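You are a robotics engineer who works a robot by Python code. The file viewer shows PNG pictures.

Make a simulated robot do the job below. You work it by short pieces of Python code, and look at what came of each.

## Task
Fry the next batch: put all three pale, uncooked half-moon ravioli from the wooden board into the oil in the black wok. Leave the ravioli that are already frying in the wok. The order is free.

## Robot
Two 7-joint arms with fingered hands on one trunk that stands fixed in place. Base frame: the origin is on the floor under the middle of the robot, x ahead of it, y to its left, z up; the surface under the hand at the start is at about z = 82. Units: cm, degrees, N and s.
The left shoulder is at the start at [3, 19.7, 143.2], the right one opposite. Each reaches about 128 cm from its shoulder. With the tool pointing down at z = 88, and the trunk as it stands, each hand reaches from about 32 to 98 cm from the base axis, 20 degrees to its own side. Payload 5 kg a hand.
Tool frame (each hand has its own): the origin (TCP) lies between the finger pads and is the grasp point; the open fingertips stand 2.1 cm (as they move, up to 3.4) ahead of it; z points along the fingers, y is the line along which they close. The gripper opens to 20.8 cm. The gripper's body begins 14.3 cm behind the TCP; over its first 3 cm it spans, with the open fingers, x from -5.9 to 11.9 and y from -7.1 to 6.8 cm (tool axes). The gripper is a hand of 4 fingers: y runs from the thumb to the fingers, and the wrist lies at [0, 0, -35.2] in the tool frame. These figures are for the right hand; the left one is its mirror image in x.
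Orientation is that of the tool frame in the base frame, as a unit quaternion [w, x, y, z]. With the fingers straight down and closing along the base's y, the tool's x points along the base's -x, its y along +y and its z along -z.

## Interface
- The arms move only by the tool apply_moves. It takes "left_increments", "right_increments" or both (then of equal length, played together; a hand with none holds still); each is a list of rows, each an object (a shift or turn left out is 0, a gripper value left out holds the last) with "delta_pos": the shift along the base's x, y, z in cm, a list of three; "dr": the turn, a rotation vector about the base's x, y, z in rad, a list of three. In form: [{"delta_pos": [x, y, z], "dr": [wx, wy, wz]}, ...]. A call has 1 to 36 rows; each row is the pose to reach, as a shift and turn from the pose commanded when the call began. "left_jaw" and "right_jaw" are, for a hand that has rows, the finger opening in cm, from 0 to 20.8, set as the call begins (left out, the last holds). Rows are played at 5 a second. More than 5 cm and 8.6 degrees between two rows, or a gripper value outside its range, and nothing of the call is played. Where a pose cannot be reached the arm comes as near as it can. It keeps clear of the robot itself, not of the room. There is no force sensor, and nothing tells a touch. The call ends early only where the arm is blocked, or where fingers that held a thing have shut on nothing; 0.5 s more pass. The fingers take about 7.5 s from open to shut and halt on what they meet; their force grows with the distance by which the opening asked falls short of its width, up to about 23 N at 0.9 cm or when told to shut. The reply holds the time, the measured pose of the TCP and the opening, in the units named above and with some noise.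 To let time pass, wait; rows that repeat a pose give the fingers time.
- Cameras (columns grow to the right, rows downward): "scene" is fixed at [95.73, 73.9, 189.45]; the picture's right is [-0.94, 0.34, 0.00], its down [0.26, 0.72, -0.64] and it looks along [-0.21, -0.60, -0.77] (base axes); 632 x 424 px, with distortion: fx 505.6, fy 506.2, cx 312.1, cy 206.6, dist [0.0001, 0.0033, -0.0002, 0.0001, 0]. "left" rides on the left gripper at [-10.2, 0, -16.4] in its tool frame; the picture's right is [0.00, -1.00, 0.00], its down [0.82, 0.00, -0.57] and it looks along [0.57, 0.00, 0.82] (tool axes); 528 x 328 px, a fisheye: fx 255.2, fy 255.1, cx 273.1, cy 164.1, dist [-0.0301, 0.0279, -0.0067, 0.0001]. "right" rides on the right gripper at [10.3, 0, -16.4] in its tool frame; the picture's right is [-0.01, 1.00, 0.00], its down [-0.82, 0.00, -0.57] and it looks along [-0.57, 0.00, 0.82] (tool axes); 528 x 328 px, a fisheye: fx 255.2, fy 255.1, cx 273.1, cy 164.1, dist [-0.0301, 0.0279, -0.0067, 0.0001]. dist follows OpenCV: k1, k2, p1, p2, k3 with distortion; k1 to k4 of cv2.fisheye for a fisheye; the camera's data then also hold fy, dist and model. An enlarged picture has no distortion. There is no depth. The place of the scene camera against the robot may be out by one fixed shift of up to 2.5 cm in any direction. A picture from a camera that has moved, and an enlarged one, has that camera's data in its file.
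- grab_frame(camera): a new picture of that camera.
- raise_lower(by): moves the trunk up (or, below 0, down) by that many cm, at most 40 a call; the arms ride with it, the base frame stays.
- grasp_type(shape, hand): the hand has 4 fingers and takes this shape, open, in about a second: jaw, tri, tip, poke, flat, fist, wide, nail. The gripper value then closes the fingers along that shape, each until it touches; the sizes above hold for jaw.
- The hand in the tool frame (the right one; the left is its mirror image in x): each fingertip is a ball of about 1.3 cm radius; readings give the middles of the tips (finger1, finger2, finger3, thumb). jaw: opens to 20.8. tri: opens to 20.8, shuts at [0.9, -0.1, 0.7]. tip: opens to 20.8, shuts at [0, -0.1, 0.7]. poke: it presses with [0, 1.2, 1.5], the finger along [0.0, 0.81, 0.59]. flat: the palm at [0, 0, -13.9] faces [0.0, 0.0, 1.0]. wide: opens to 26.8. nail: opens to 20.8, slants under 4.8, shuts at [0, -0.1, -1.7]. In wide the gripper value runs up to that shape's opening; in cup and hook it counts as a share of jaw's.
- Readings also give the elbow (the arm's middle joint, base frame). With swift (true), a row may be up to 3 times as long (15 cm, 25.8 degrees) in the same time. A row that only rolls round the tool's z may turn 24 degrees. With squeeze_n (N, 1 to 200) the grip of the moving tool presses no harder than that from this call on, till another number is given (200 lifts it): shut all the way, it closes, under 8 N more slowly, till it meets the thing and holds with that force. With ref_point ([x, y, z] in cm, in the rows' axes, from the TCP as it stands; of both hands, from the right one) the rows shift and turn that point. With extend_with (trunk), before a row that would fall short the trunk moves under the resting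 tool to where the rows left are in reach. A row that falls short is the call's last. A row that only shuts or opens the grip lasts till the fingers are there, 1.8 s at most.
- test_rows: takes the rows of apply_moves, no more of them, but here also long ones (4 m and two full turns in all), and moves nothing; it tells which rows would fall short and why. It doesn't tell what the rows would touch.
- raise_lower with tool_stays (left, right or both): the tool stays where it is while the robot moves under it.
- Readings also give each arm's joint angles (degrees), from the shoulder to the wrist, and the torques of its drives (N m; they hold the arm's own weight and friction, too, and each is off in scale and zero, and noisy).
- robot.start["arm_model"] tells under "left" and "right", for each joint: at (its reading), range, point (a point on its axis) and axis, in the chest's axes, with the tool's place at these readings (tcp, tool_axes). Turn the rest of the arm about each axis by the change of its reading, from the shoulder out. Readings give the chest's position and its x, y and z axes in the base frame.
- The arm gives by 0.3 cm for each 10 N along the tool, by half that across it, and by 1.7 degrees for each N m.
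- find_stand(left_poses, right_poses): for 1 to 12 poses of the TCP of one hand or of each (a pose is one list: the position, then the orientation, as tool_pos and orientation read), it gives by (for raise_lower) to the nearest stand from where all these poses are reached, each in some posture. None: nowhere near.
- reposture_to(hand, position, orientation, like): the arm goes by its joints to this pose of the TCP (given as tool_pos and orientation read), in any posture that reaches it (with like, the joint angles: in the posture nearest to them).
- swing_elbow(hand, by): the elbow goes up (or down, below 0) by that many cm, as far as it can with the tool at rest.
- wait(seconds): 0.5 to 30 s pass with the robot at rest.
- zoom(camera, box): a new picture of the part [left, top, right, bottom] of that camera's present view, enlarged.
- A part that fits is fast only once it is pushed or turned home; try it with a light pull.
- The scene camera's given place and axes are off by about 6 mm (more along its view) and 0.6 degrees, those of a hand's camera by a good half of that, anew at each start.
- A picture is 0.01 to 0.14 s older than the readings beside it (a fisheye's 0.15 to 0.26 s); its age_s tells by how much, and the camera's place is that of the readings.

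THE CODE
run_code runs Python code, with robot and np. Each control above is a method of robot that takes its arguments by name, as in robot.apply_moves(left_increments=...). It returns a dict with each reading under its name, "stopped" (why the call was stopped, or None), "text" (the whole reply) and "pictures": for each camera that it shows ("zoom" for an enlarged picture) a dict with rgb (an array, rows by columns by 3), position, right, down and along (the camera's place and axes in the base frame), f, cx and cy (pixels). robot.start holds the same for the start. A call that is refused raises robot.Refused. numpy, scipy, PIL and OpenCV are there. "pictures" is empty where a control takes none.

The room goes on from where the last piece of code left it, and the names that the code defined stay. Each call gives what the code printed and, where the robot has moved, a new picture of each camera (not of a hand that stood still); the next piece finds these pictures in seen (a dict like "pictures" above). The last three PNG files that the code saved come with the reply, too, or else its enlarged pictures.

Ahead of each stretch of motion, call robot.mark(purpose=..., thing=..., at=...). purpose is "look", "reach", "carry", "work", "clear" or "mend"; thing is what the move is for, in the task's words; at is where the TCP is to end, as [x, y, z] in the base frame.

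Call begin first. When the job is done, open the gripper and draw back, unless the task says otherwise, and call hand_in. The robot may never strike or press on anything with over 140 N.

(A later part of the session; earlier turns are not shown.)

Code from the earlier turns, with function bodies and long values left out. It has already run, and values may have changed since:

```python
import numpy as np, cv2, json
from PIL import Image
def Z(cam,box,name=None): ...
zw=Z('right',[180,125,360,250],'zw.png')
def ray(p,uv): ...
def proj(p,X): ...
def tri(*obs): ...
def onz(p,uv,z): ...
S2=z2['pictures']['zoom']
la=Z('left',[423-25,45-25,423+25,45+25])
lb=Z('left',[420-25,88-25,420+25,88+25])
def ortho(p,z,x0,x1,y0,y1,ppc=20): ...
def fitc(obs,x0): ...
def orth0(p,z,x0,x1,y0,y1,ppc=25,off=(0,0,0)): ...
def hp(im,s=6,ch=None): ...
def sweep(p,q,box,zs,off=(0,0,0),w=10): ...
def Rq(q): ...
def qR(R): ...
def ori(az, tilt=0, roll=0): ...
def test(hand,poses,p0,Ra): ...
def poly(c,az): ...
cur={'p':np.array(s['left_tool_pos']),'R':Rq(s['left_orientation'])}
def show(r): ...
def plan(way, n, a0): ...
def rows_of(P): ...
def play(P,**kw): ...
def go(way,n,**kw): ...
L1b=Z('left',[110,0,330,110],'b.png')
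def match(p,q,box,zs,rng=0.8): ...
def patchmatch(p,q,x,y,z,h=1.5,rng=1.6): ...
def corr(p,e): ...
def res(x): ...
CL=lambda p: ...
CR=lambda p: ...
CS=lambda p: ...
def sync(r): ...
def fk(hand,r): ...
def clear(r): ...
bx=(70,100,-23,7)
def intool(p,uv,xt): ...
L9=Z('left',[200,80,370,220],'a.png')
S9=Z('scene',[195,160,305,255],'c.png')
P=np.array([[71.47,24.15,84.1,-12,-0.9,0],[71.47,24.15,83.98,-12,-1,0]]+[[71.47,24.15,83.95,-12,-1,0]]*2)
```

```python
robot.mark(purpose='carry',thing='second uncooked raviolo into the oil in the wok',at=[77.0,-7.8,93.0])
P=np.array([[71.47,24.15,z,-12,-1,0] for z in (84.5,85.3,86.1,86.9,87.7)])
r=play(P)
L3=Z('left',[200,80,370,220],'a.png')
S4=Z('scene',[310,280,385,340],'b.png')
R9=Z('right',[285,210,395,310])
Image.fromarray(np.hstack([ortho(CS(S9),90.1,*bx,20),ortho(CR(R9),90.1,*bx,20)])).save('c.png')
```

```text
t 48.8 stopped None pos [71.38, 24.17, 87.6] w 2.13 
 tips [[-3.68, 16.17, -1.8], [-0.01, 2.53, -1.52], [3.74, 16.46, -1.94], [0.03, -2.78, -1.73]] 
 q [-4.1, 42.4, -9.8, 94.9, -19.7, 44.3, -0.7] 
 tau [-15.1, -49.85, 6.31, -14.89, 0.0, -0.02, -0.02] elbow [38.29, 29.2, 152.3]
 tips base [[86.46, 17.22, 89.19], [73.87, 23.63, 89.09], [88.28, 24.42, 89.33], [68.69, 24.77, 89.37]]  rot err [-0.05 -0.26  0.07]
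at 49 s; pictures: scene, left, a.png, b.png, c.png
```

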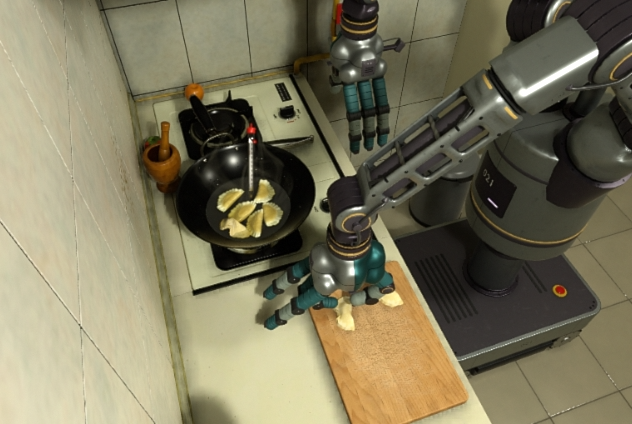

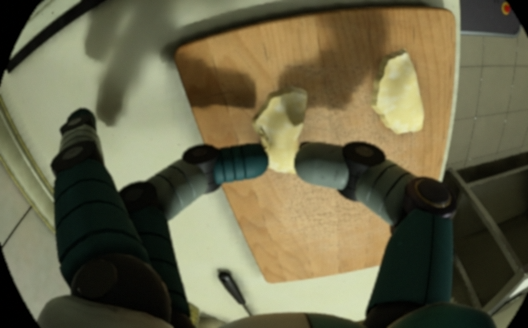

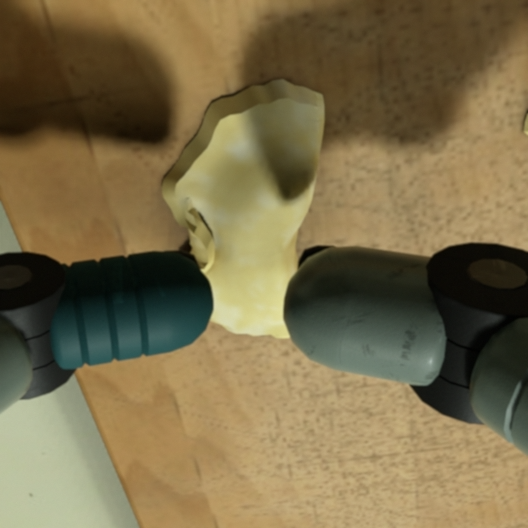

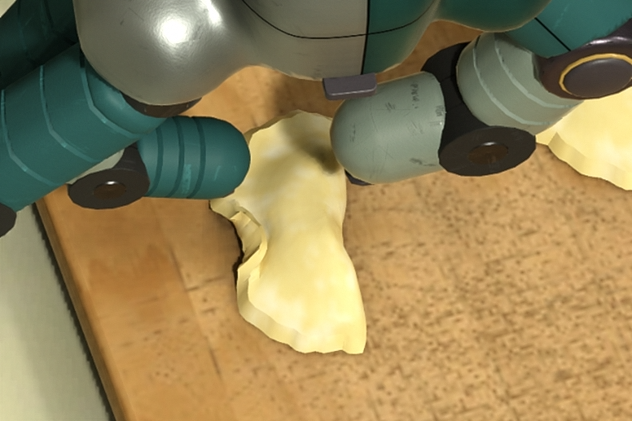

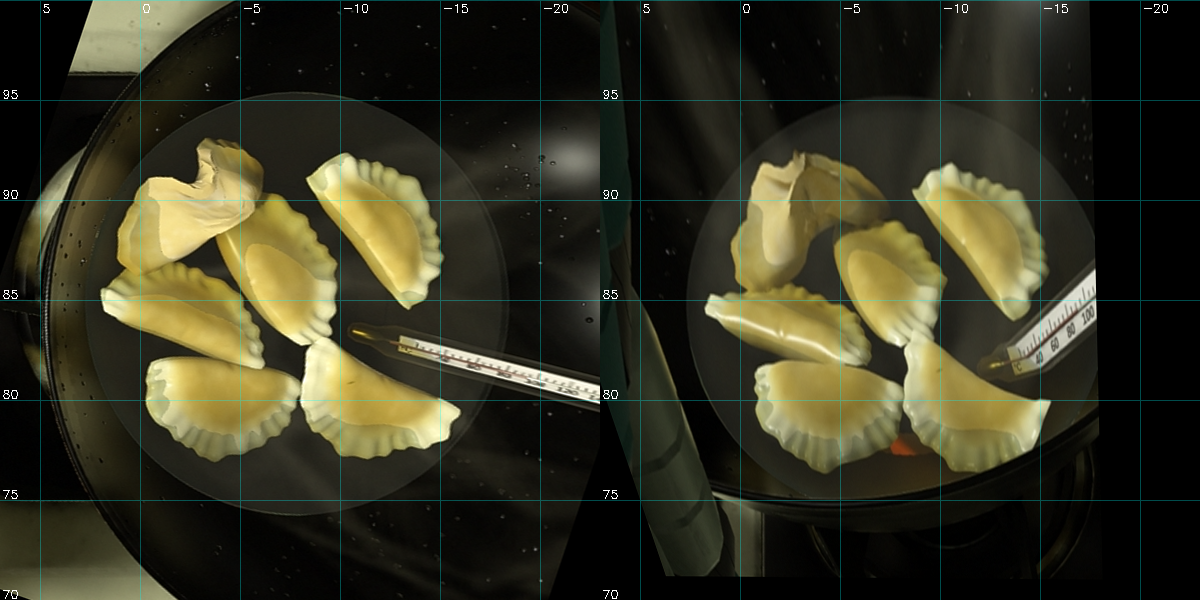

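```python
Image.fromarray(np.hstack([ortho(CL(L3),84.3,65,77,18,30,50),ortho(CS(S4),84.3,65,77,18,30,50)])).save('a.png')
R10=Z('right',[465,115,515,155],'b.png')
```

```text
at 49 s; pictures: a.png, b.png
```

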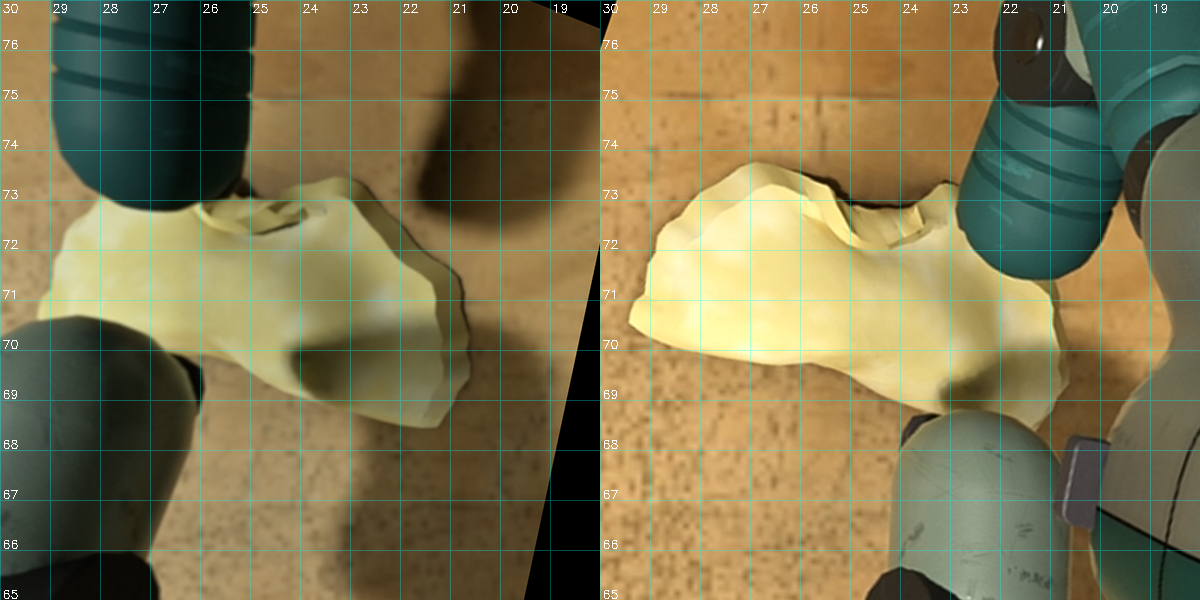

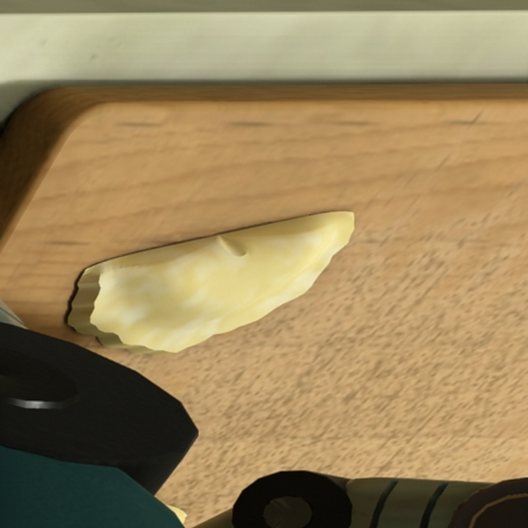

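```python
robot.mark(purpose='mend',thing='second uncooked raviolo, gripped anew',at=[71.4,24.8,83.9])
r=go([[71.5,24.65,86.6,-12,-1.2,0],[71.5,24.72,83.88,-12,-1.5,0]],8,left_jaw=4.8)
P=np.array([np.r_[cur['p'],cur['a']]])
r=play(P,left_jaw=0,squeeze_n=3)
L3=Z('left',[200,80,370,220],'a.png')
S4=Z('scene',[310,280,385,340],'b.png')
```

```text
t 50.7 stopped None pos [71.42, 24.89, 83.95] w 4.82 
 tips [[-3.62, 16.44, -1.91], [-0.05, 3.61, -1.57], [3.74, 16.46, -1.94], [0.01, -3.88, -1.83]] 
 q [-2.5, 45.6, -9.9, 93.9, -19.7, 42.3, -1.3] 
 tau [-14.4, -47.84, 4.66, -11.87, -0.27, 0.18, 0.02] elbow [40.19, 29.57, 150.39]
 tips base [[86.81, 17.97, 85.48], [74.98, 24.1, 85.43], [88.34, 25.17, 85.48], [67.67, 25.69, 85.87]]  rot err [-0.25 -0.09  0.15]
t 53.2 stopped None pos [71.57, 24.76, 83.94] w 1.03 
 tips [[-3.77, 15.4, -1.21], [0.01, 1.56, -1.6], [3.72, 15.76, -1.28], [0.08, -2.1, -1.82]] 
 q [-2.5, 45.6, -9.9, 93.8, -19.7, 42.3, -1.3] 
 tau [-14.75, -48.7, 5.41, -12.8, -0.08, 0.39, 0.0] elbow [40.24, 29.49, 150.0]
 tips base [[85.9, 17.93, 84.77], [73.14, 24.45, 85.5], [87.78, 25.18, 84.81], [69.58, 25.26, 85.81]]  rot err [-0.16 -0.02  0.23]
at 53 s; pictures: scene, left, a.png, b.png
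```

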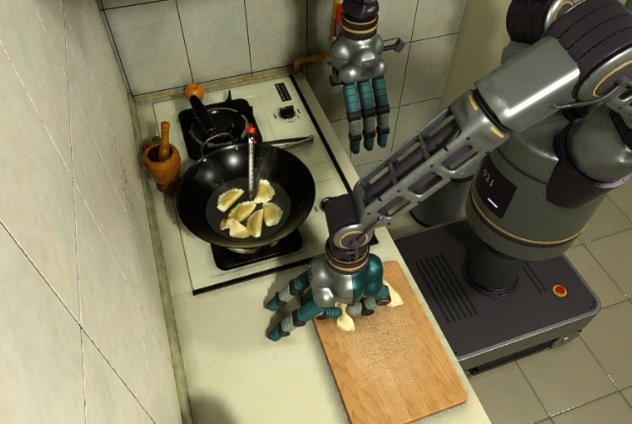

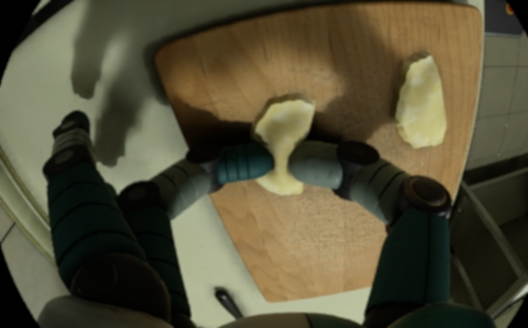

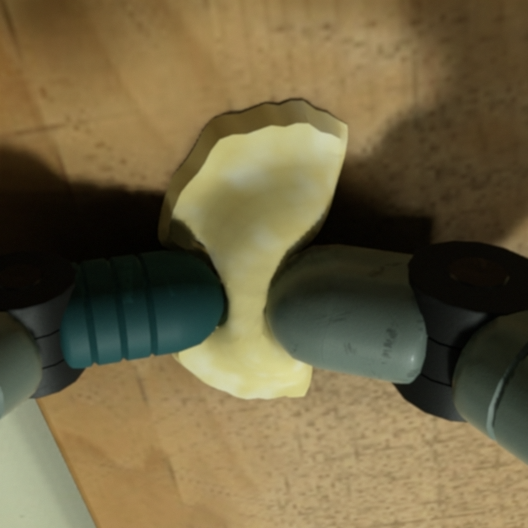

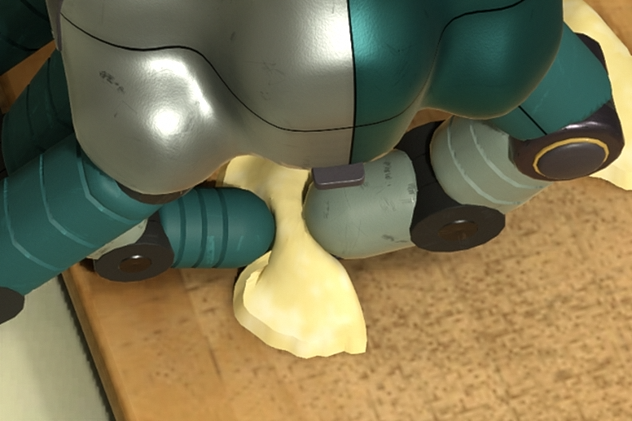

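```python
robot.mark(purpose='carry',thing='second uncooked raviolo into the oil in the wok',at=[77.0,-7.8,93.0])
P=np.array([[71.5,24.72,z,-12,-1.5,0] for z in (84.4,85.2,86.0,86.9,87.9)])
r=play(P,squeeze_n=2.5)
L3=Z('left',[200,80,370,220],'a.png')
S4=Z('scene',[310,280,385,340],'b.png')
S9=Z('scene',[195,160,305,255],'c.png')
```

```text
t 54.8 stopped None pos [71.56, 24.76, 87.72] w 0.75 
 tips [[-3.68, 14.79, -0.68], [-0.03, 1.58, -1.55], [3.71, 14.8, -0.71], [0.08, -2.1, -1.82]] 
 q [-3.5, 42.6, -9.6, 93.8, -19.3, 45.7, -1.5] 
 tau [-15.23, -50.94, 5.93, -14.95, 0.0, 0.08, -0.08] elbow [38.39, 29.25, 152.12]
 tips base [[85.3, 18.14, 88.03], [73.14, 24.4, 89.23], [86.82, 25.37, 88.05], [69.57, 25.26, 89.59]]  rot err [-0.16 -0.02  0.23]
at 55 s; pictures: scene, left, a.png, b.png, c.png
```

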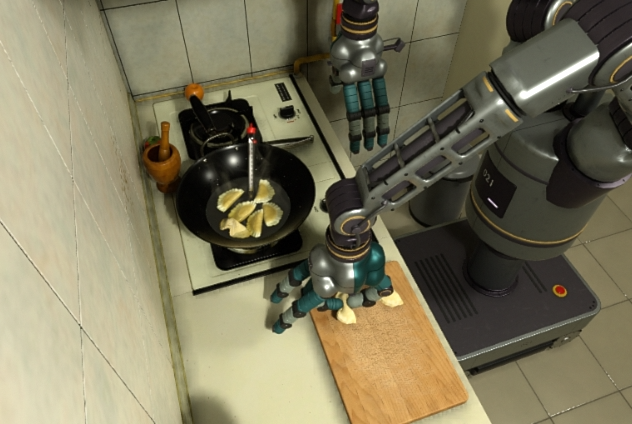

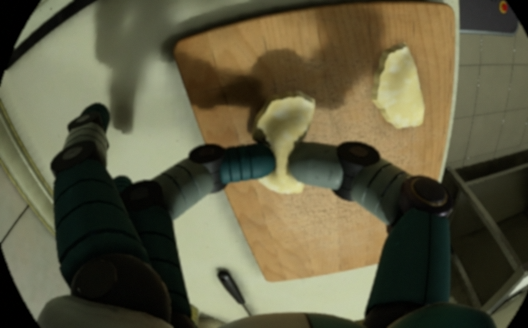

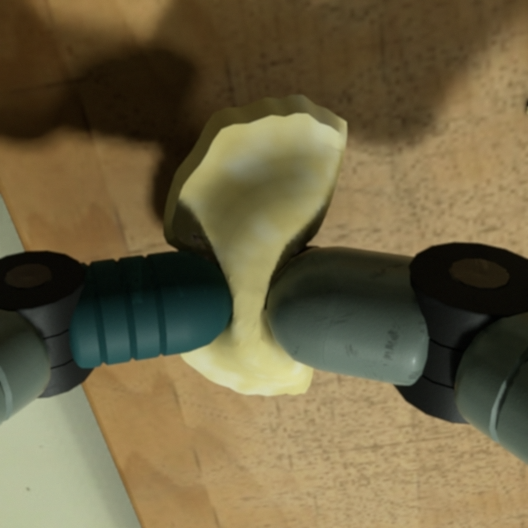

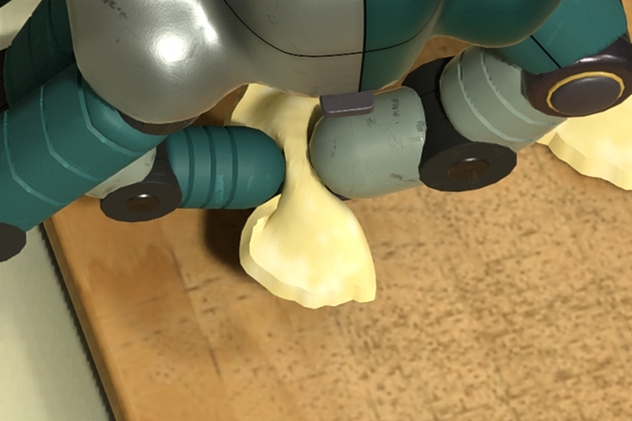

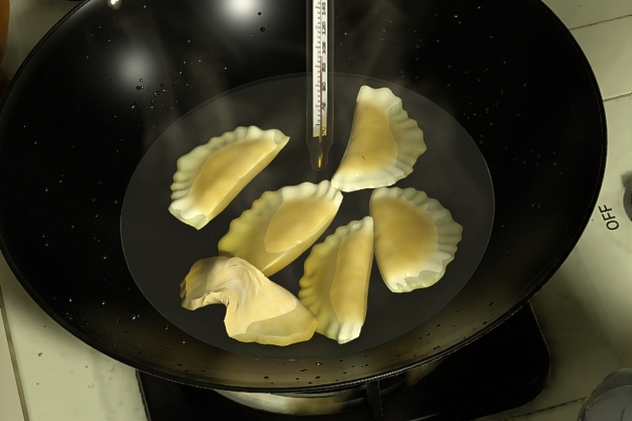

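```python
print('mortar',tri((CS(S2),(108,135)),(CR(zw),(80,390))),'pestle',tri((CS(S2),(118,57)),(CR(zw),(22,437))),'loop',tri((CS(S2),(240,80)),(CR(zw),(72,325))))
print('IP',intool(CL(seen['left']),(358,152),-1.6),'MP',intool(CL(seen['left']),(428,194),-1.8))
Rw=None
from scipy.optimize import brentq
Rw=brentq(lambda R:np.sqrt(R*R-10.45**2)-np.sqrt(R*R-16.8**2)-6.05,16.9,50);CW=np.array([84.9,-7.75,90.1+np.sqrt(Rw**2-10.45**2)]);print(Rw,CW)
def handpts(w):
    k=w/2
    ch={'finger':([[0,1.2+k,-1.55],[0,4.3+k,-2.6],[0,7.5+.6*k,-6.6],[0,5,-14]],1.6),
        'thumb':([[0,-1.6-k,-1.8],[0,-5.4-k,-3],[0,-9.3-.6*k,-7],[0,-5,-14]],1.8),
        'idle1':([[3.7,14.8,-.7],[3.7,5,-14]],1.5),'idle2':([[-3.7,14.8,-.7],[-3.7,5,-14]],1.5),'cam':([[-10.2,0,-16.4],[-6,0,-19]],2.5)}
    return {n:(np.vstack([np.linspace(c[i],c[i+1],10) for i in range(len(c)-1)]),rad) for n,(c,rad) in ch.items()}
def wokd(P):
    d=P-CW;rr=np.hypot(d[:,0],d[:,1]);ang=np.arctan2(rr,-d[:,2])
    return np.where(ang<np.arcsin(16.8/Rw),abs(Rw-np.linalg.norm(d,axis=1)),np.hypot(rr-16.8,P[:,2]-96.15))
therm=np.linspace([83.3,-12.1,88.8],[78.3,-26.5,100.4],20)
def chk(p,w=4.0):
    o={}
    for n,(Q,rad) in handpts(w).items():
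        Q=ori(*p[3:]).apply(Q)+p[:3]
        o[n]=(round(float(wokd(Q).min()-rad),1),round(float(Q[:,2].min()-rad-90.1),1),round(float(np.linalg.norm(Q[:,None]-therm,axis=2).min()-rad-1.2),1),Q[0].round(1).tolist())
    return o
for p in ([76.7,-8,94,0,0,0],[77,-8,93.5,0,-3,0],[76.7,-7.5,94,30,0,0],[91,-13.5,93,-25,14,0],[90.5,-14,93,-35,14,0],[93,-7.5,93,0,14,0]):
    print(p,chk(np.array(p,float)))
```

```text
mortar (array([102.92, -29.3 ,  92.82]), [0.09, 0.09]) pestle (array([ 99.56, -32.26, 101.04]), [0.11, 0.11]) loop (array([ 87.26, -26.1 ,  99.05]), [0.44, 0.44])
IP [-1.6 -5.  -2.5] MP [-1.8 -8.  -7.2]
20.233131311216326 [ 84.9         -7.75       107.42561983]
[76.7, -8, 94, 0, 0, 0] {'finger': (5.7, 3.9, 5.5, [79.9, -8.0, 95.6]), 'thumb': (-0.3, 3.9, 9.5, [73.1, -8.0, 95.8]), 'idle1': (4.0, 3.1, 10.1, [91.5, -4.3, 94.7]), 'idle2': (3.9, 3.1, 7.3, [91.5, -11.7, 94.7]), 'cam': (12.2, 17.8, 9.4, [76.7, -18.2, 110.4])}
[77, -8, 93.5, 0, -3, 0] {'finger': (5.3, 3.2, 4.9, [80.3, -8.0, 94.9]), 'thumb': (-0.0, 3.6, 9.1, [73.5, -8.0, 95.5]), 'idle1': (2.7, 1.8, 9.7, [91.8, -4.3, 93.4]), 'idle2': (2.6, 1.8, 6.9, [91.8, -11.7, 93.4]), 'cam': (11.9, 17.3, 8.9, [77.9, -18.2, 109.9])}
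[76.7, -7.5, 94, 30, 0, 0] {'finger': (5.4, 3.9, 7.1, [79.5, -5.9, 95.6]), 'thumb': (0.2, 3.9, 8.4, [73.6, -9.3, 95.8]), 'idle1': (1.8, 3.1, 14.1, [87.7, 3.1, 94.7]), 'idle2': (3.8, 3.1, 10.5, [91.4, -3.3, 94.7]), 'cam': (13.7, 17.8, 10.8, [81.8, -16.3, 110.4])}
[91, -13.5, 93, -25, 14, 0] {'finger': (1.4, 3.6, 9.1, [93.5, -14.7, 95.3]), 'thumb': (4.1, 2.0, 2.4, [87.4, -11.8, 93.9]), 'idle1': (2.8, 5.7, 17.5, [105.4, -16.1, 97.3]), 'idle2': (3.4, 5.7, 13.4, [102.3, -22.9, 97.3]), 'cam': (10.7, 16.3, 7.5, [83.1, -21.1, 108.9])}
[90.5, -14, 93, -35, 14, 0] {'finger': (1.4, 3.6, 8.4, [92.7, -15.6, 95.3]), 'thumb': (4.1, 2.0, 2.7, [87.3, -11.7, 93.9]), 'idle1': (3.0, 5.7, 16.9, [104.2, -19.1, 97.3]), 'idle2': (3.4, 5.7, 12.3, [100.0, -25.2, 97.3]), 'cam': (10.9, 16.3, 7.4, [81.4, -20.1, 108.9])}
[93, -7.5, 93, 0, 14, 0] {'finger': (1.5, 3.6, 12.0, [95.7, -7.5, 95.3]), 'thumb': (4.3, 2.0, 4.3, [89.1, -7.5, 93.9]), 'idle1': (3.1, 5.7, 20.6, [107.2, -3.8, 97.3]), 'idle2': (3.1, 5.7, 17.9, [107.2, -11.2, 97.3]), 'cam': (11.6, 16.3, 12.0, [89.0, -17.7, 108.9])}
at 55 s; pictures: none, as the robot has not moved
```

```python
robot.mark(purpose='carry',thing='second uncooked raviolo into the oil in the wok',at=[90.7,-14.2,92.9])
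P=plan([[74,20.5,96.5,-12,3,0],[80,10,99.6,-14,9,0],[87.5,-5,96.8,-22,13,0],[90.7,-14.2,92.9,-30,14,0]],25,cur['a'])
print([min(v[0] for v in chk(p,0.8).values()) for p in P])
t_=robot.test_rows(left_increments=rows_of(P))['text'];print(t_)
if t_.startswith('every'):
    r=play(P);print(fk('left',r)[0].round(1),clear(r))
    L8=Z('left',[170,40,400,240],'a.png')
    R8=Z('right',[265,210,385,310],'b.png')
    S8=Z('scene',[140,130,305,260],'c.png')
```

```text
[8.7, 8.3, 7.7, 6.9, 5.9, 4.8, 3.9, 3.2, 3.1, 3.9, 4.3, 3.4, 3.0, 3.1, 4.0, 4.0, 3.5, 3.0, 2.4, 2.5, 2.7, 2.8, 2.9, 2.3, 2.1]
every row is in reach
left fingertips at the last pose, as now bent (base frame): [[101.1, -24.3, 97.1], [91.6, -14.6, 94.7], [104.8, -17.9, 97.1], [88.5, -12.8, 94.2]]
t 60.9 stopped None pos [90.68, -14.02, 92.67] w 0.69 
 tips [[-3.68, 14.79, -0.68], [0.0, 1.38, -1.57], [3.71, 14.8, -0.71], [0.01, -2.03, -1.98]] 
 q [-20.9, 65.8, -1.0, 56.5, -19.6, 52.1, -0.2] 
 tau [-18.36, -64.79, 6.64, -19.4, -0.16, -1.34, 0.01] elbow [45.34, 9.82, 141.34]
 tips base [[101.15, -24.28, 96.89], [91.51, -14.5, 94.53], [104.83, -17.88, 96.93], [88.56, -12.79, 94.1]]  rot err [0.05 0.03 0.11]
[[  3.   13.3 104.4]
 [  3.   19.4 121.1]
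 [ 15.3  17.  128.2]
 [ 45.5   9.5 141.3]
 [ 58.9   3.6 139.3]
 [ 82.7 -10.  127.2]
 [ 84.2 -10.9 120.4]
 [ 90.2 -14.2  93. ]] (np.float64(24.1), array([ 64.6,   0.3, 136.4]), array([ 52.6, -20.6, 136.2]))
at 61 s; pictures: scene, left, a.png, b.png, c.png
```

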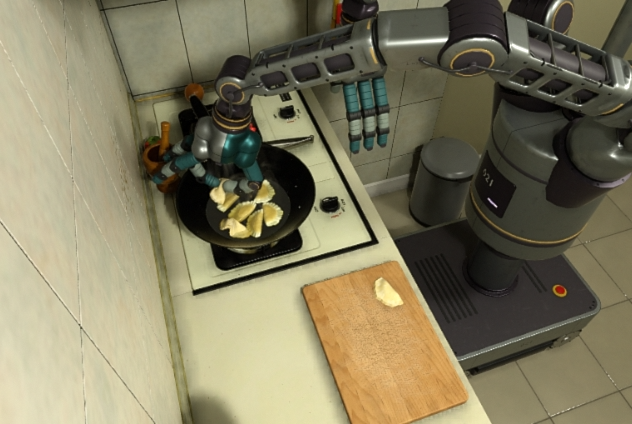

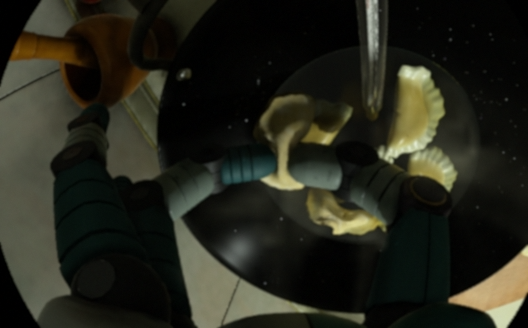

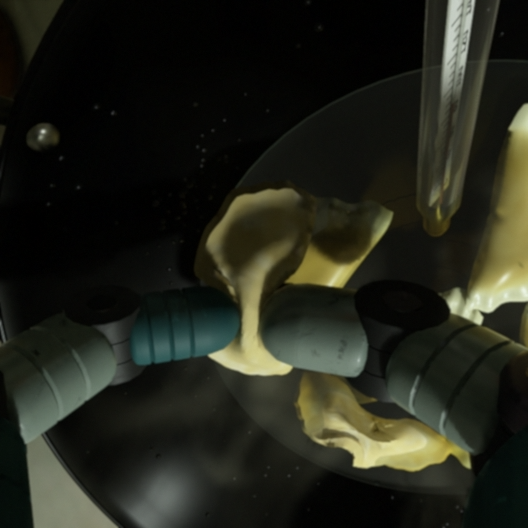

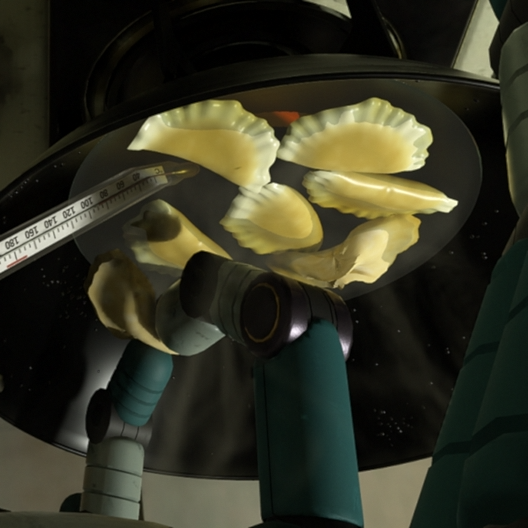

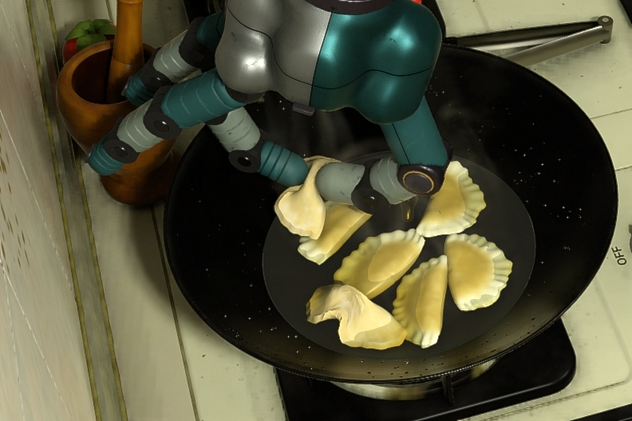

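```python
robot.mark(purpose='clear',thing='second raviolo, let go into the oil',at=[90.7,-14.2,92.9])
P=np.array([np.r_[cur['p'],cur['a']]])
r=play(P,left_jaw=4.0,squeeze_n=200)
L8=Z('left',[170,40,400,240],'a.png')
R8=Z('right',[265,210,385,310],'b.png')
S8=Z('scene',[165,160,305,270],'c.png')
```

```text
t 62.1 stopped None pos [90.67, -13.98, 92.67] w 3.81 
 tips [[-3.74, 16.42, -1.99], [0.02, 3.38, -1.43], [3.71, 16.44, -1.94], [0.13, -3.56, -1.85]] 
 q [-20.8, 65.7, -1.0, 56.5, -19.6, 52.1, -0.3] 
 tau [-18.44, -64.51, 6.78, -20.06, -0.08, -1.25, -0.01] elbow [45.34, 9.82, 141.34]
 tips base [[102.2, -24.93, 98.56], [93.22, -15.43, 94.87], [105.94, -18.48, 98.52], [87.35, -11.92, 93.61]]  rot err [0.05 0.03 0.11]
at 62 s; pictures: scene, left, a.png, b.png, c.png
```

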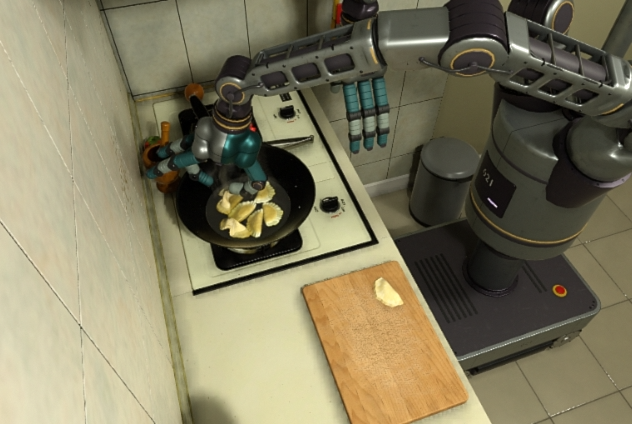

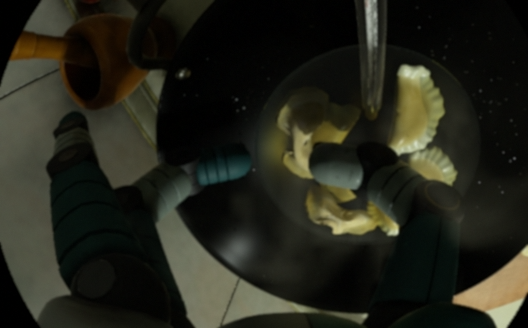

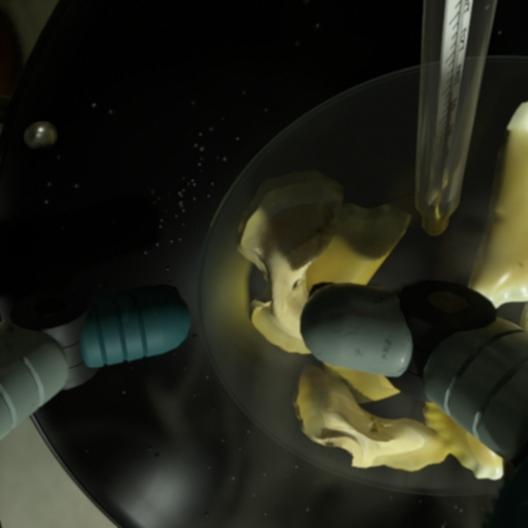

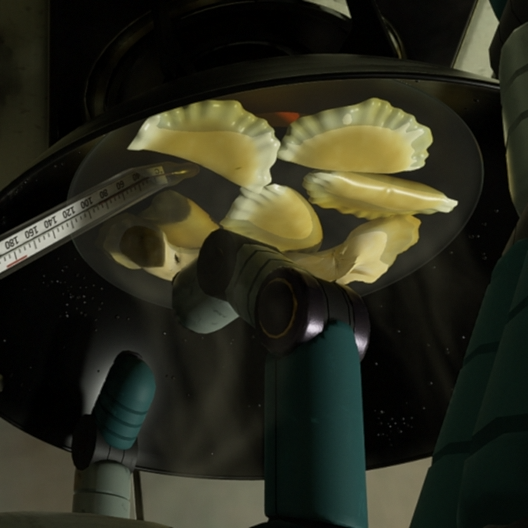

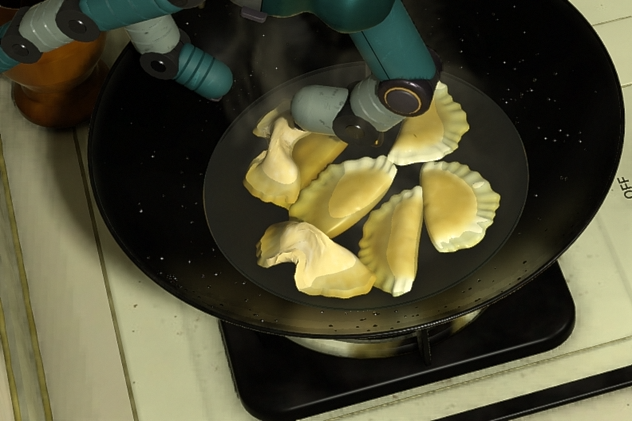

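```python
robot.mark(purpose='reach',thing='third uncooked raviolo on the wooden board',at=[60.45,23.1,84.0])
P=plan([[88.5,-9.5,96.8,-24,13,0],[79,4,99.8,-5,8,0],[66,18,97,10,2.5,0],[61.2,22.4,92,14,0,0],[60.45,23.1,86.1,15,-0.5,0]],26,cur['a'])
print([min(v[0] for v in chk(p,5.5).values()) for p in P],[min(v[2] for v in chk(p,5.5).values()) for p in P])
t_=robot.test_rows(left_increments=rows_of(P))['text'];print(t_)
```

```text
[0.9, 1.6, 2.7, 3.4, 3.5, 3.5, 4.0, 4.6, 4.6, 3.5, 3.3, 3.1, 3.8, 3.9, 3.2, 4.0, 5.9, 8.0, 10.3, 12.3, 13.3, 13.9, 13.3, 12.8, 12.5, 12.3] [2.3, 2.8, 3.7, 4.8, 6.1, 7.5, 9.1, 11.1, 13.2, 14.9, 16.8, 18.1, 19.3, 20.9, 22.8, 24.9, 26.9, 28.9, 30.7, 32.1, 32.8, 32.8, 32.3, 31.8, 31.6, 31.4]
every row is in reach
left fingertips at the last pose, as now bent (base frame): [[77.2, 24.0, 87.9], [63.6, 24.1, 87.5], [75.3, 31.1, 87.9], [56.9, 22.3, 87.9]]
at 62 s; pictures: scene
```

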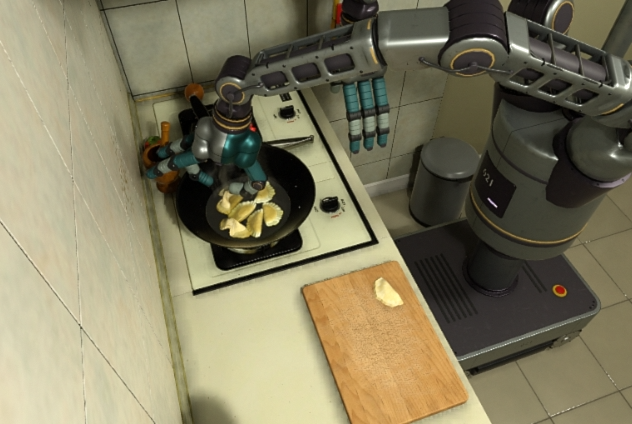

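```python
r=play(P[1:],left_jaw=5.4)
L9=Z('left',[200,80,370,220],'a.png')
Image.fromarray(ortho(CL(L9),84.3,54,66,17,29,50)).save('b.png')
S9=Z('scene',[195,160,305,255]);R9=Z('right',[275,210,395,310])
Image.fromarray(np.hstack([ortho(CS(S9),90.1,*bx,20),ortho(CR(R9),90.1,*bx,20)])).save('c.png')
```

```text
t 68.3 stopped None pos [60.4, 23.24, 86.12] w 5.46 
 tips [[-3.74, 16.42, -1.99], [-0.08, 3.99, -0.94], [3.71, 16.44, -1.94], [0.02, -4.29, -1.22]] 
 q [-12.5, 35.9, -19.5, 114.3, -16.8, 31.5, 25.8] 
 tau [-13.1, -40.34, 3.76, -12.02, -0.26, -0.06, 0.08] elbow [33.96, 27.04, 157.06]
 tips base [[77.24, 23.79, 88.02], [64.28, 24.18, 87.04], [75.37, 31.0, 87.97], [56.25, 22.17, 87.36]]  rot err [ 0.09 -0.16 -0.3 ]
at 68 s; pictures: scene, left, a.png, b.png, c.png
```

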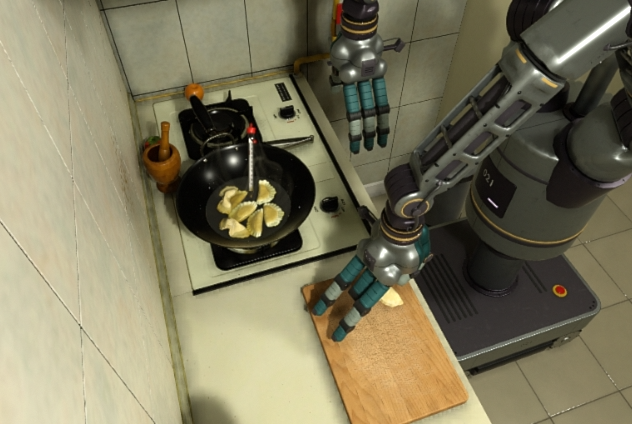

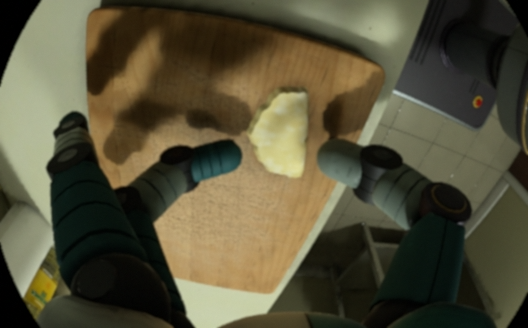

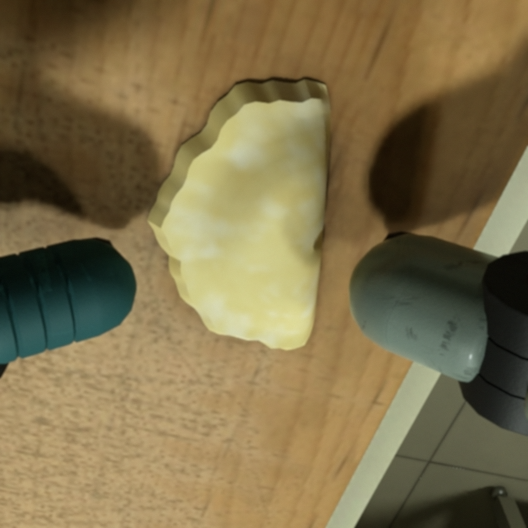

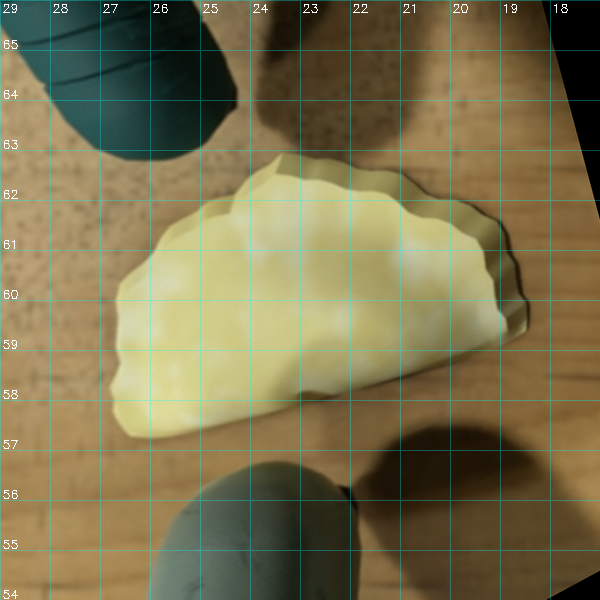

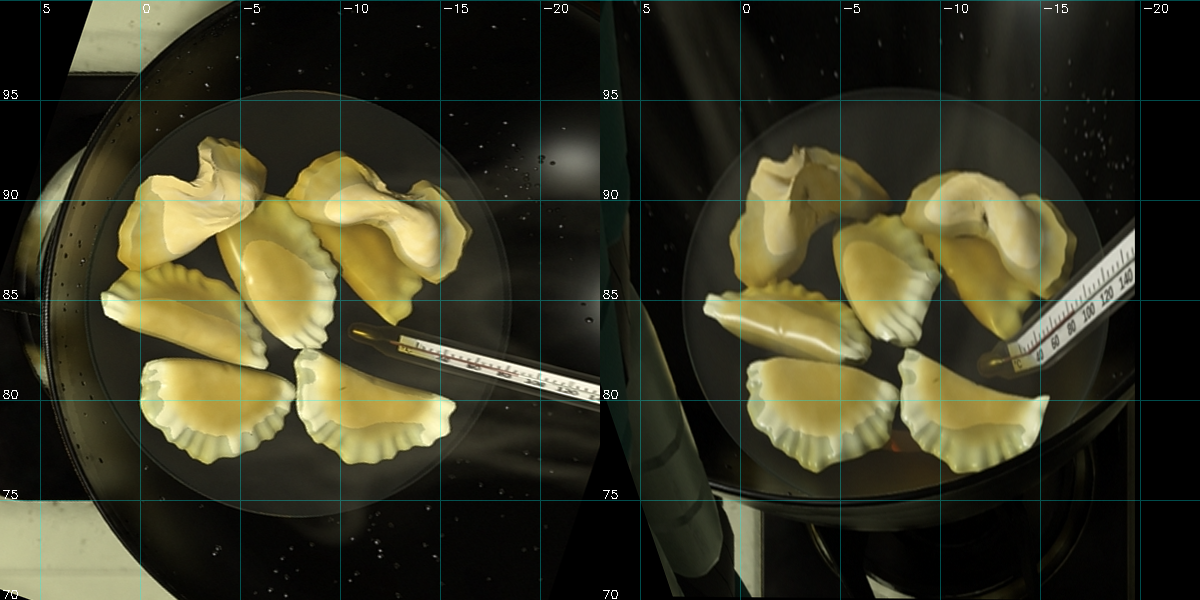

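```python
r=go([[60.5,23.0,84.55,15,-0.7,0]],4)
P=np.array([[60.5,23.0,84.25,15,-0.9,0],[60.5,23.0,84.0,15,-1,0]]+[[60.5,23.0,83.9,15,-1,0]]*6)
r=play(P,left_jaw=0,squeeze_n=3)
L3=Z('left',[200,80,370,220],'a.png')
R10=Z('right',[465,115,515,155],'b.png')
```

```text
t 69.4 stopped None pos [60.39, 23.06, 84.79] w 5.48 
 tips [[-3.74, 16.42, -1.99], [-0.08, 3.99, -0.94], [3.71, 16.44, -1.94], [-0.04, -4.21, -1.21]] 
 q [-11.7, 37.4, -19.2, 113.8, -16.4, 30.7, 25.6] 
 tau [-12.51, -39.93, 3.19, -10.87, -0.22, -0.31, 0.0] elbow [34.92, 26.99, 156.46]
 tips base [[77.24, 23.74, 86.57], [64.27, 24.03, 85.68], [75.32, 30.93, 86.52], [56.35, 21.93, 86.05]]  rot err [0.01 0.04 0.11]
t 71.7 stopped None pos [60.44, 23.23, 83.98] w 1.44 
 tips [[-3.74, 16.42, -1.99], [-0.05, 1.71, -1.54], [3.71, 16.44, -1.94], [-0.01, -2.57, -1.76]] 
 q [-11.3, 38.1, -19.1, 113.5, -16.3, 30.3, 25.5] 
 tau [-12.41, -39.87, 3.85, -10.2, -0.13, 0.07, 0.0] elbow [35.32, 26.6, 155.92]
 tips base [[77.3, 23.91, 85.69], [62.13, 23.64, 85.49], [75.37, 31.11, 85.63], [57.99, 22.56, 85.78]]  rot err [-0.03 -0.02  0.11]
at 72 s; pictures: scene, left, a.png, b.png
```

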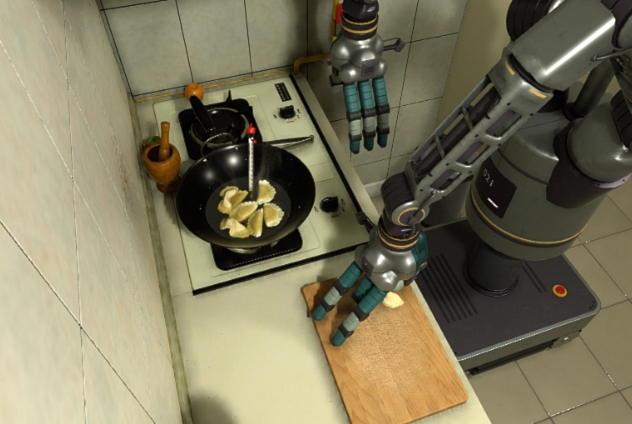

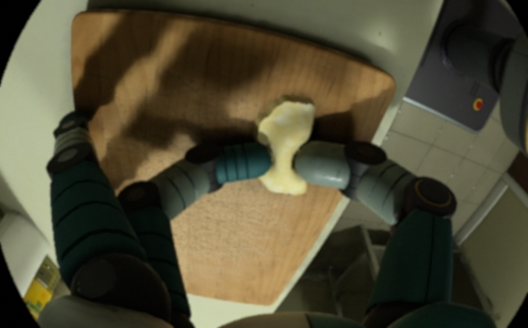

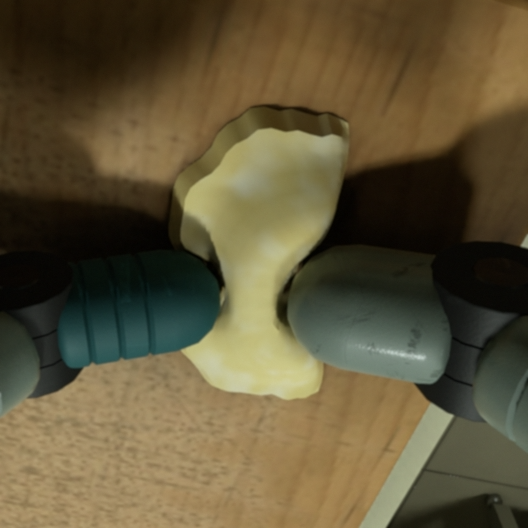

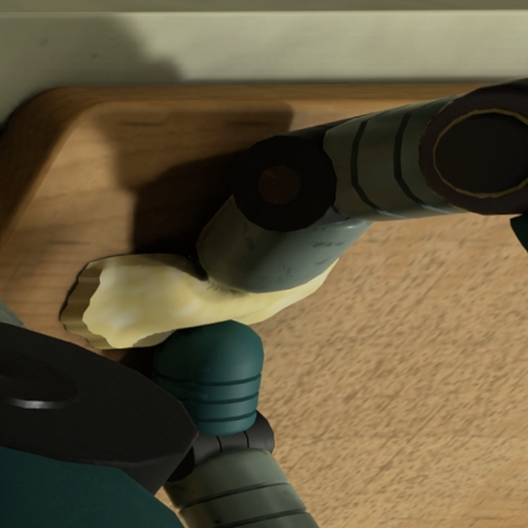

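```python
robot.mark(purpose='carry',thing='third uncooked raviolo into the oil in the wok',at=[78.0,-7.2,93.3])
P=np.array([[60.5,23.0,z,15,-1,0] for z in (84.4,85.2,86.0,86.9,87.9)])
r=play(P,squeeze_n=2.5)
L3=Z('left',[200,80,370,220],'a.png')
S4=Z('scene',[355,265,430,325],'b.png')
for p in ([78,-7.5,93.3,0,0,0],[78,-7.2,93.3,20,2,0],[77.8,-7,93.3,35,3,0],[77.5,-7,93.2,45,6,0],[77.5,-6.5,93.2,55,10,0],[78.5,-7.2,93.2,25,3,0]):
    print(p,chk(np.array(p,float),3.5))
```

```text
t 73.4 stopped None pos [60.41, 23.19, 87.83] w 0.89 
 tips [[-3.8, 14.92, -0.7], [-0.04, 1.49, -1.67], [3.69, 14.88, -0.76], [-0.05, -2.2, -1.87]] 
 q [-11.8, 34.2, -18.0, 113.5, -17.5, 34.5, 26.5] 
 tau [-12.74, -40.82, 4.7, -12.38, -0.07, 0.01, -0.03] elbow [32.99, 27.86, 157.67]
 tips base [[75.81, 23.37, 88.28], [61.89, 23.54, 89.47], [73.84, 30.6, 88.33], [58.33, 22.58, 89.74]]  rot err [-0.03 -0.02 -0.05]
[78, -7.5, 93.3, 0, 0, 0] {'finger': (5.4, 3.2, 5.1, [81.0, -7.5, 94.8]), 'thumb': (0.4, 3.2, 8.4, [74.6, -7.5, 95.1]), 'idle1': (2.7, 2.4, 10.9, [92.8, -3.8, 94.0]), 'idle2': (2.8, 2.4, 8.0, [92.8, -11.2, 94.0]), 'cam': (11.8, 17.1, 9.1, [78.0, -17.7, 109.7])}
[78, -7.2, 93.3, 20, 2, 0] {'finger': (5.4, 3.3, 6.1, [80.7, -6.2, 95.0]), 'thumb': (0.4, 3.1, 7.7, [74.8, -8.4, 95.0]), 'idle1': (2.0, 2.9, 13.4, [90.6, 1.3, 94.5]), 'idle2': (3.3, 2.9, 10.2, [93.1, -5.6, 94.5]), 'cam': (12.6, 17.1, 9.7, [81.0, -17.0, 109.7])}
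[77.8, -7, 93.3, 35, 3, 0] {'finger': (5.1, 3.3, 6.9, [80.1, -5.4, 95.0]), 'thumb': (0.6, 3.0, 7.2, [75.0, -9.0, 94.9]), 'idle1': (0.9, 3.2, 15.1, [87.8, 4.5, 94.8]), 'idle2': (3.0, 3.2, 11.7, [92.0, -1.6, 94.8]), 'cam': (13.5, 17.1, 10.7, [82.9, -15.8, 109.7])}
[77.5, -7, 93.2, 45, 6, 0] {'finger': (4.8, 3.3, 7.4, [79.5, -5.0, 95.0]), 'thumb': (0.2, 2.7, 6.8, [75.0, -9.5, 94.6]), 'idle1': (0.5, 3.8, 16.1, [85.2, 6.0, 95.4]), 'idle2': (3.0, 3.8, 12.8, [90.5, 0.7, 95.4]), 'cam': (13.6, 16.9, 11.0, [83.5, -15.4, 109.5])}
[77.5, -6.5, 93.2, 55, 10, 0] {'finger': (4.7, 3.5, 8.2, [79.0, -4.3, 95.2]), 'thumb': (0.2, 2.5, 6.4, [75.4, -9.5, 94.4]), 'idle1': (-0.1, 4.9, 17.4, [82.8, 7.5, 96.5]), 'idle2': (2.7, 4.9, 14.2, [88.8, 3.2, 96.5]), 'cam': (14.0, 16.8, 11.5, [84.2, -14.7, 109.4])}
[78.5, -7.2, 93.2, 25, 3, 0] {'finger': (5.4, 3.2, 6.1, [81.1, -6.0, 94.9]), 'thumb': (0.7, 2.9, 7.1, [75.4, -8.7, 94.8]), 'idle1': (1.6, 3.1, 14.1, [90.3, 2.4, 94.7]), 'idle2': (3.0, 3.1, 10.9, [93.4, -4.3, 94.7]), 'cam': (12.8, 17.0, 9.9, [82.0, -16.8, 109.6])}
at 73 s; pictures: scene, left, a.png, b.png
```

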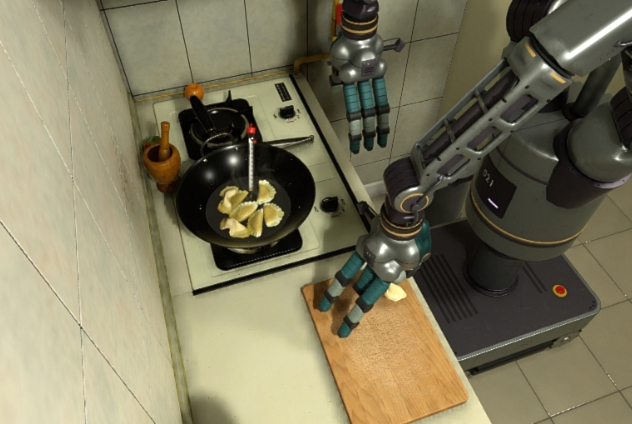

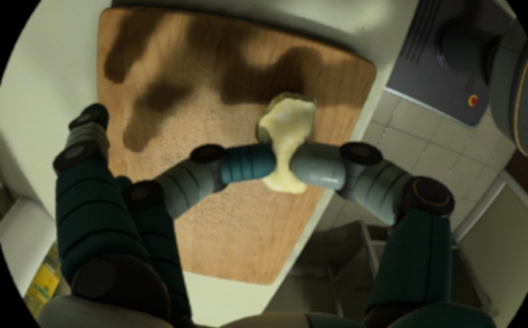

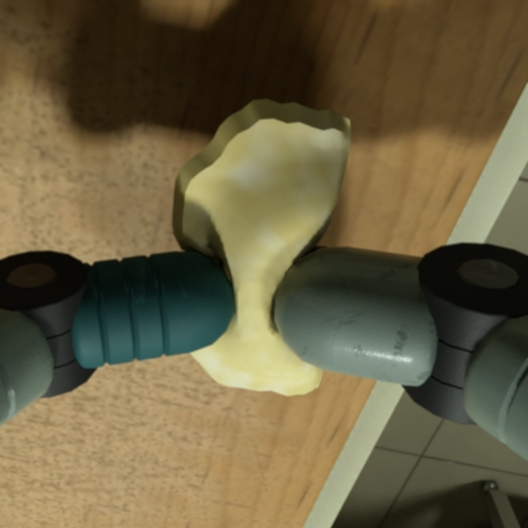

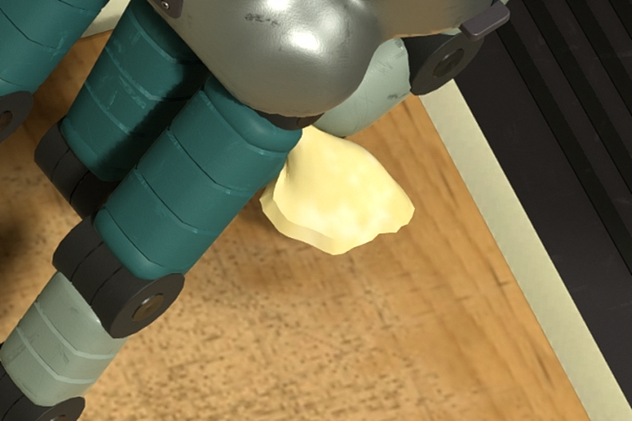

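```python
P=plan([[62.5,20,96.5,14,1,0],[70,9,99.7,12,3,0],[77.3,-4,98.6,9,0,0],[77.9,-7.7,94.1,8,-2,0]],23,cur['a'])
print([min(v[0] for v in chk(p,0.9).values()) for p in P])
print(np.round([wokd(ori(*p[3:]).apply([[-4.3,0,.8],[4.3,0,.8],[2,2,.8],[-2,2,.8],[4,-2,.8],[-4,-2,.8]])+p[:3]).min() for p in P],1))
t_=robot.test_rows(left_increments=rows_of(P))['text'];print(t_)
if t_.startswith('every') and min(min(v[0] for v in chk(p,0.9).values()) for p in P)>1.3:
    r=play(P);print(fk('left',r)[0].round(1),clear(r))
    L8=Z('left',[170,40,470,240],'a.png')
    R8=Z('right',[265,200,385,310],'b.png')
    S8=Z('scene',[170,140,335,270],'c.png')
```

```text
[13.2, 13.5, 13.8, 13.2, 12.4, 11.4, 10.2, 8.7, 6.7, 4.8, 3.7, 3.6, 3.8, 3.3, 3.0, 3.4, 4.0, 4.5, 3.9, 3.2, 2.6, 2.2, 2.0]
[20.5 20.  19.3 18.4 17.3 16.1 14.8 13.  10.6  7.9  5.2  3.2  2.6  2.7  2.4  2.5  3.7  4.5  4.5  4.   3.4  3.   2.8]
every row is in reach
left fingertips at the last pose, as now bent (base frame): [[93.1, -9.1, 94.2], [79.3, -7.3, 95.6], [92.1, -1.8, 94.2], [75.6, -7.8, 96.0]]
t 79.2 stopped None pos [77.95, -7.49, 94.02] w 0.82 
 tips [[-3.8, 14.92, -0.7], [0.01, 1.31, -1.58], [3.69, 14.88, -0.76], [-0.05, -2.2, -1.87]] 
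 q [-25.5, 58.2, -9.3, 68.8, -11.4, 62.4, 34.3] 
 tau [-17.28, -58.36, 5.17, -18.8, -0.11, 0.0, 0.0] elbow [41.92, 10.42, 147.41]
 tips base [[93.26, -9.21, 94.19], [79.3, -7.29, 95.55], [92.2, -1.8, 94.26], [75.84, -7.83, 95.97]]  rot err [ 0.05  0.03 -0.14]
[[  2.9  13.3 104.5]
 [  3.   19.4 121.2]
 [ 14.   17.  130.1]
 [ 42.   10.  147.6]
 [ 55.3   4.3 144.4]
 [ 78.7  -7.5 129.8]
 [ 78.4  -7.6 122.8]
 [ 77.6  -7.6  94.6]] (np.float64(23.6), array([ 63.3,   0.2, 139.4]), array([ 52.5, -20.7, 137.9]))
at 81 s; pictures: scene, left, a.png, b.png, c.png
```

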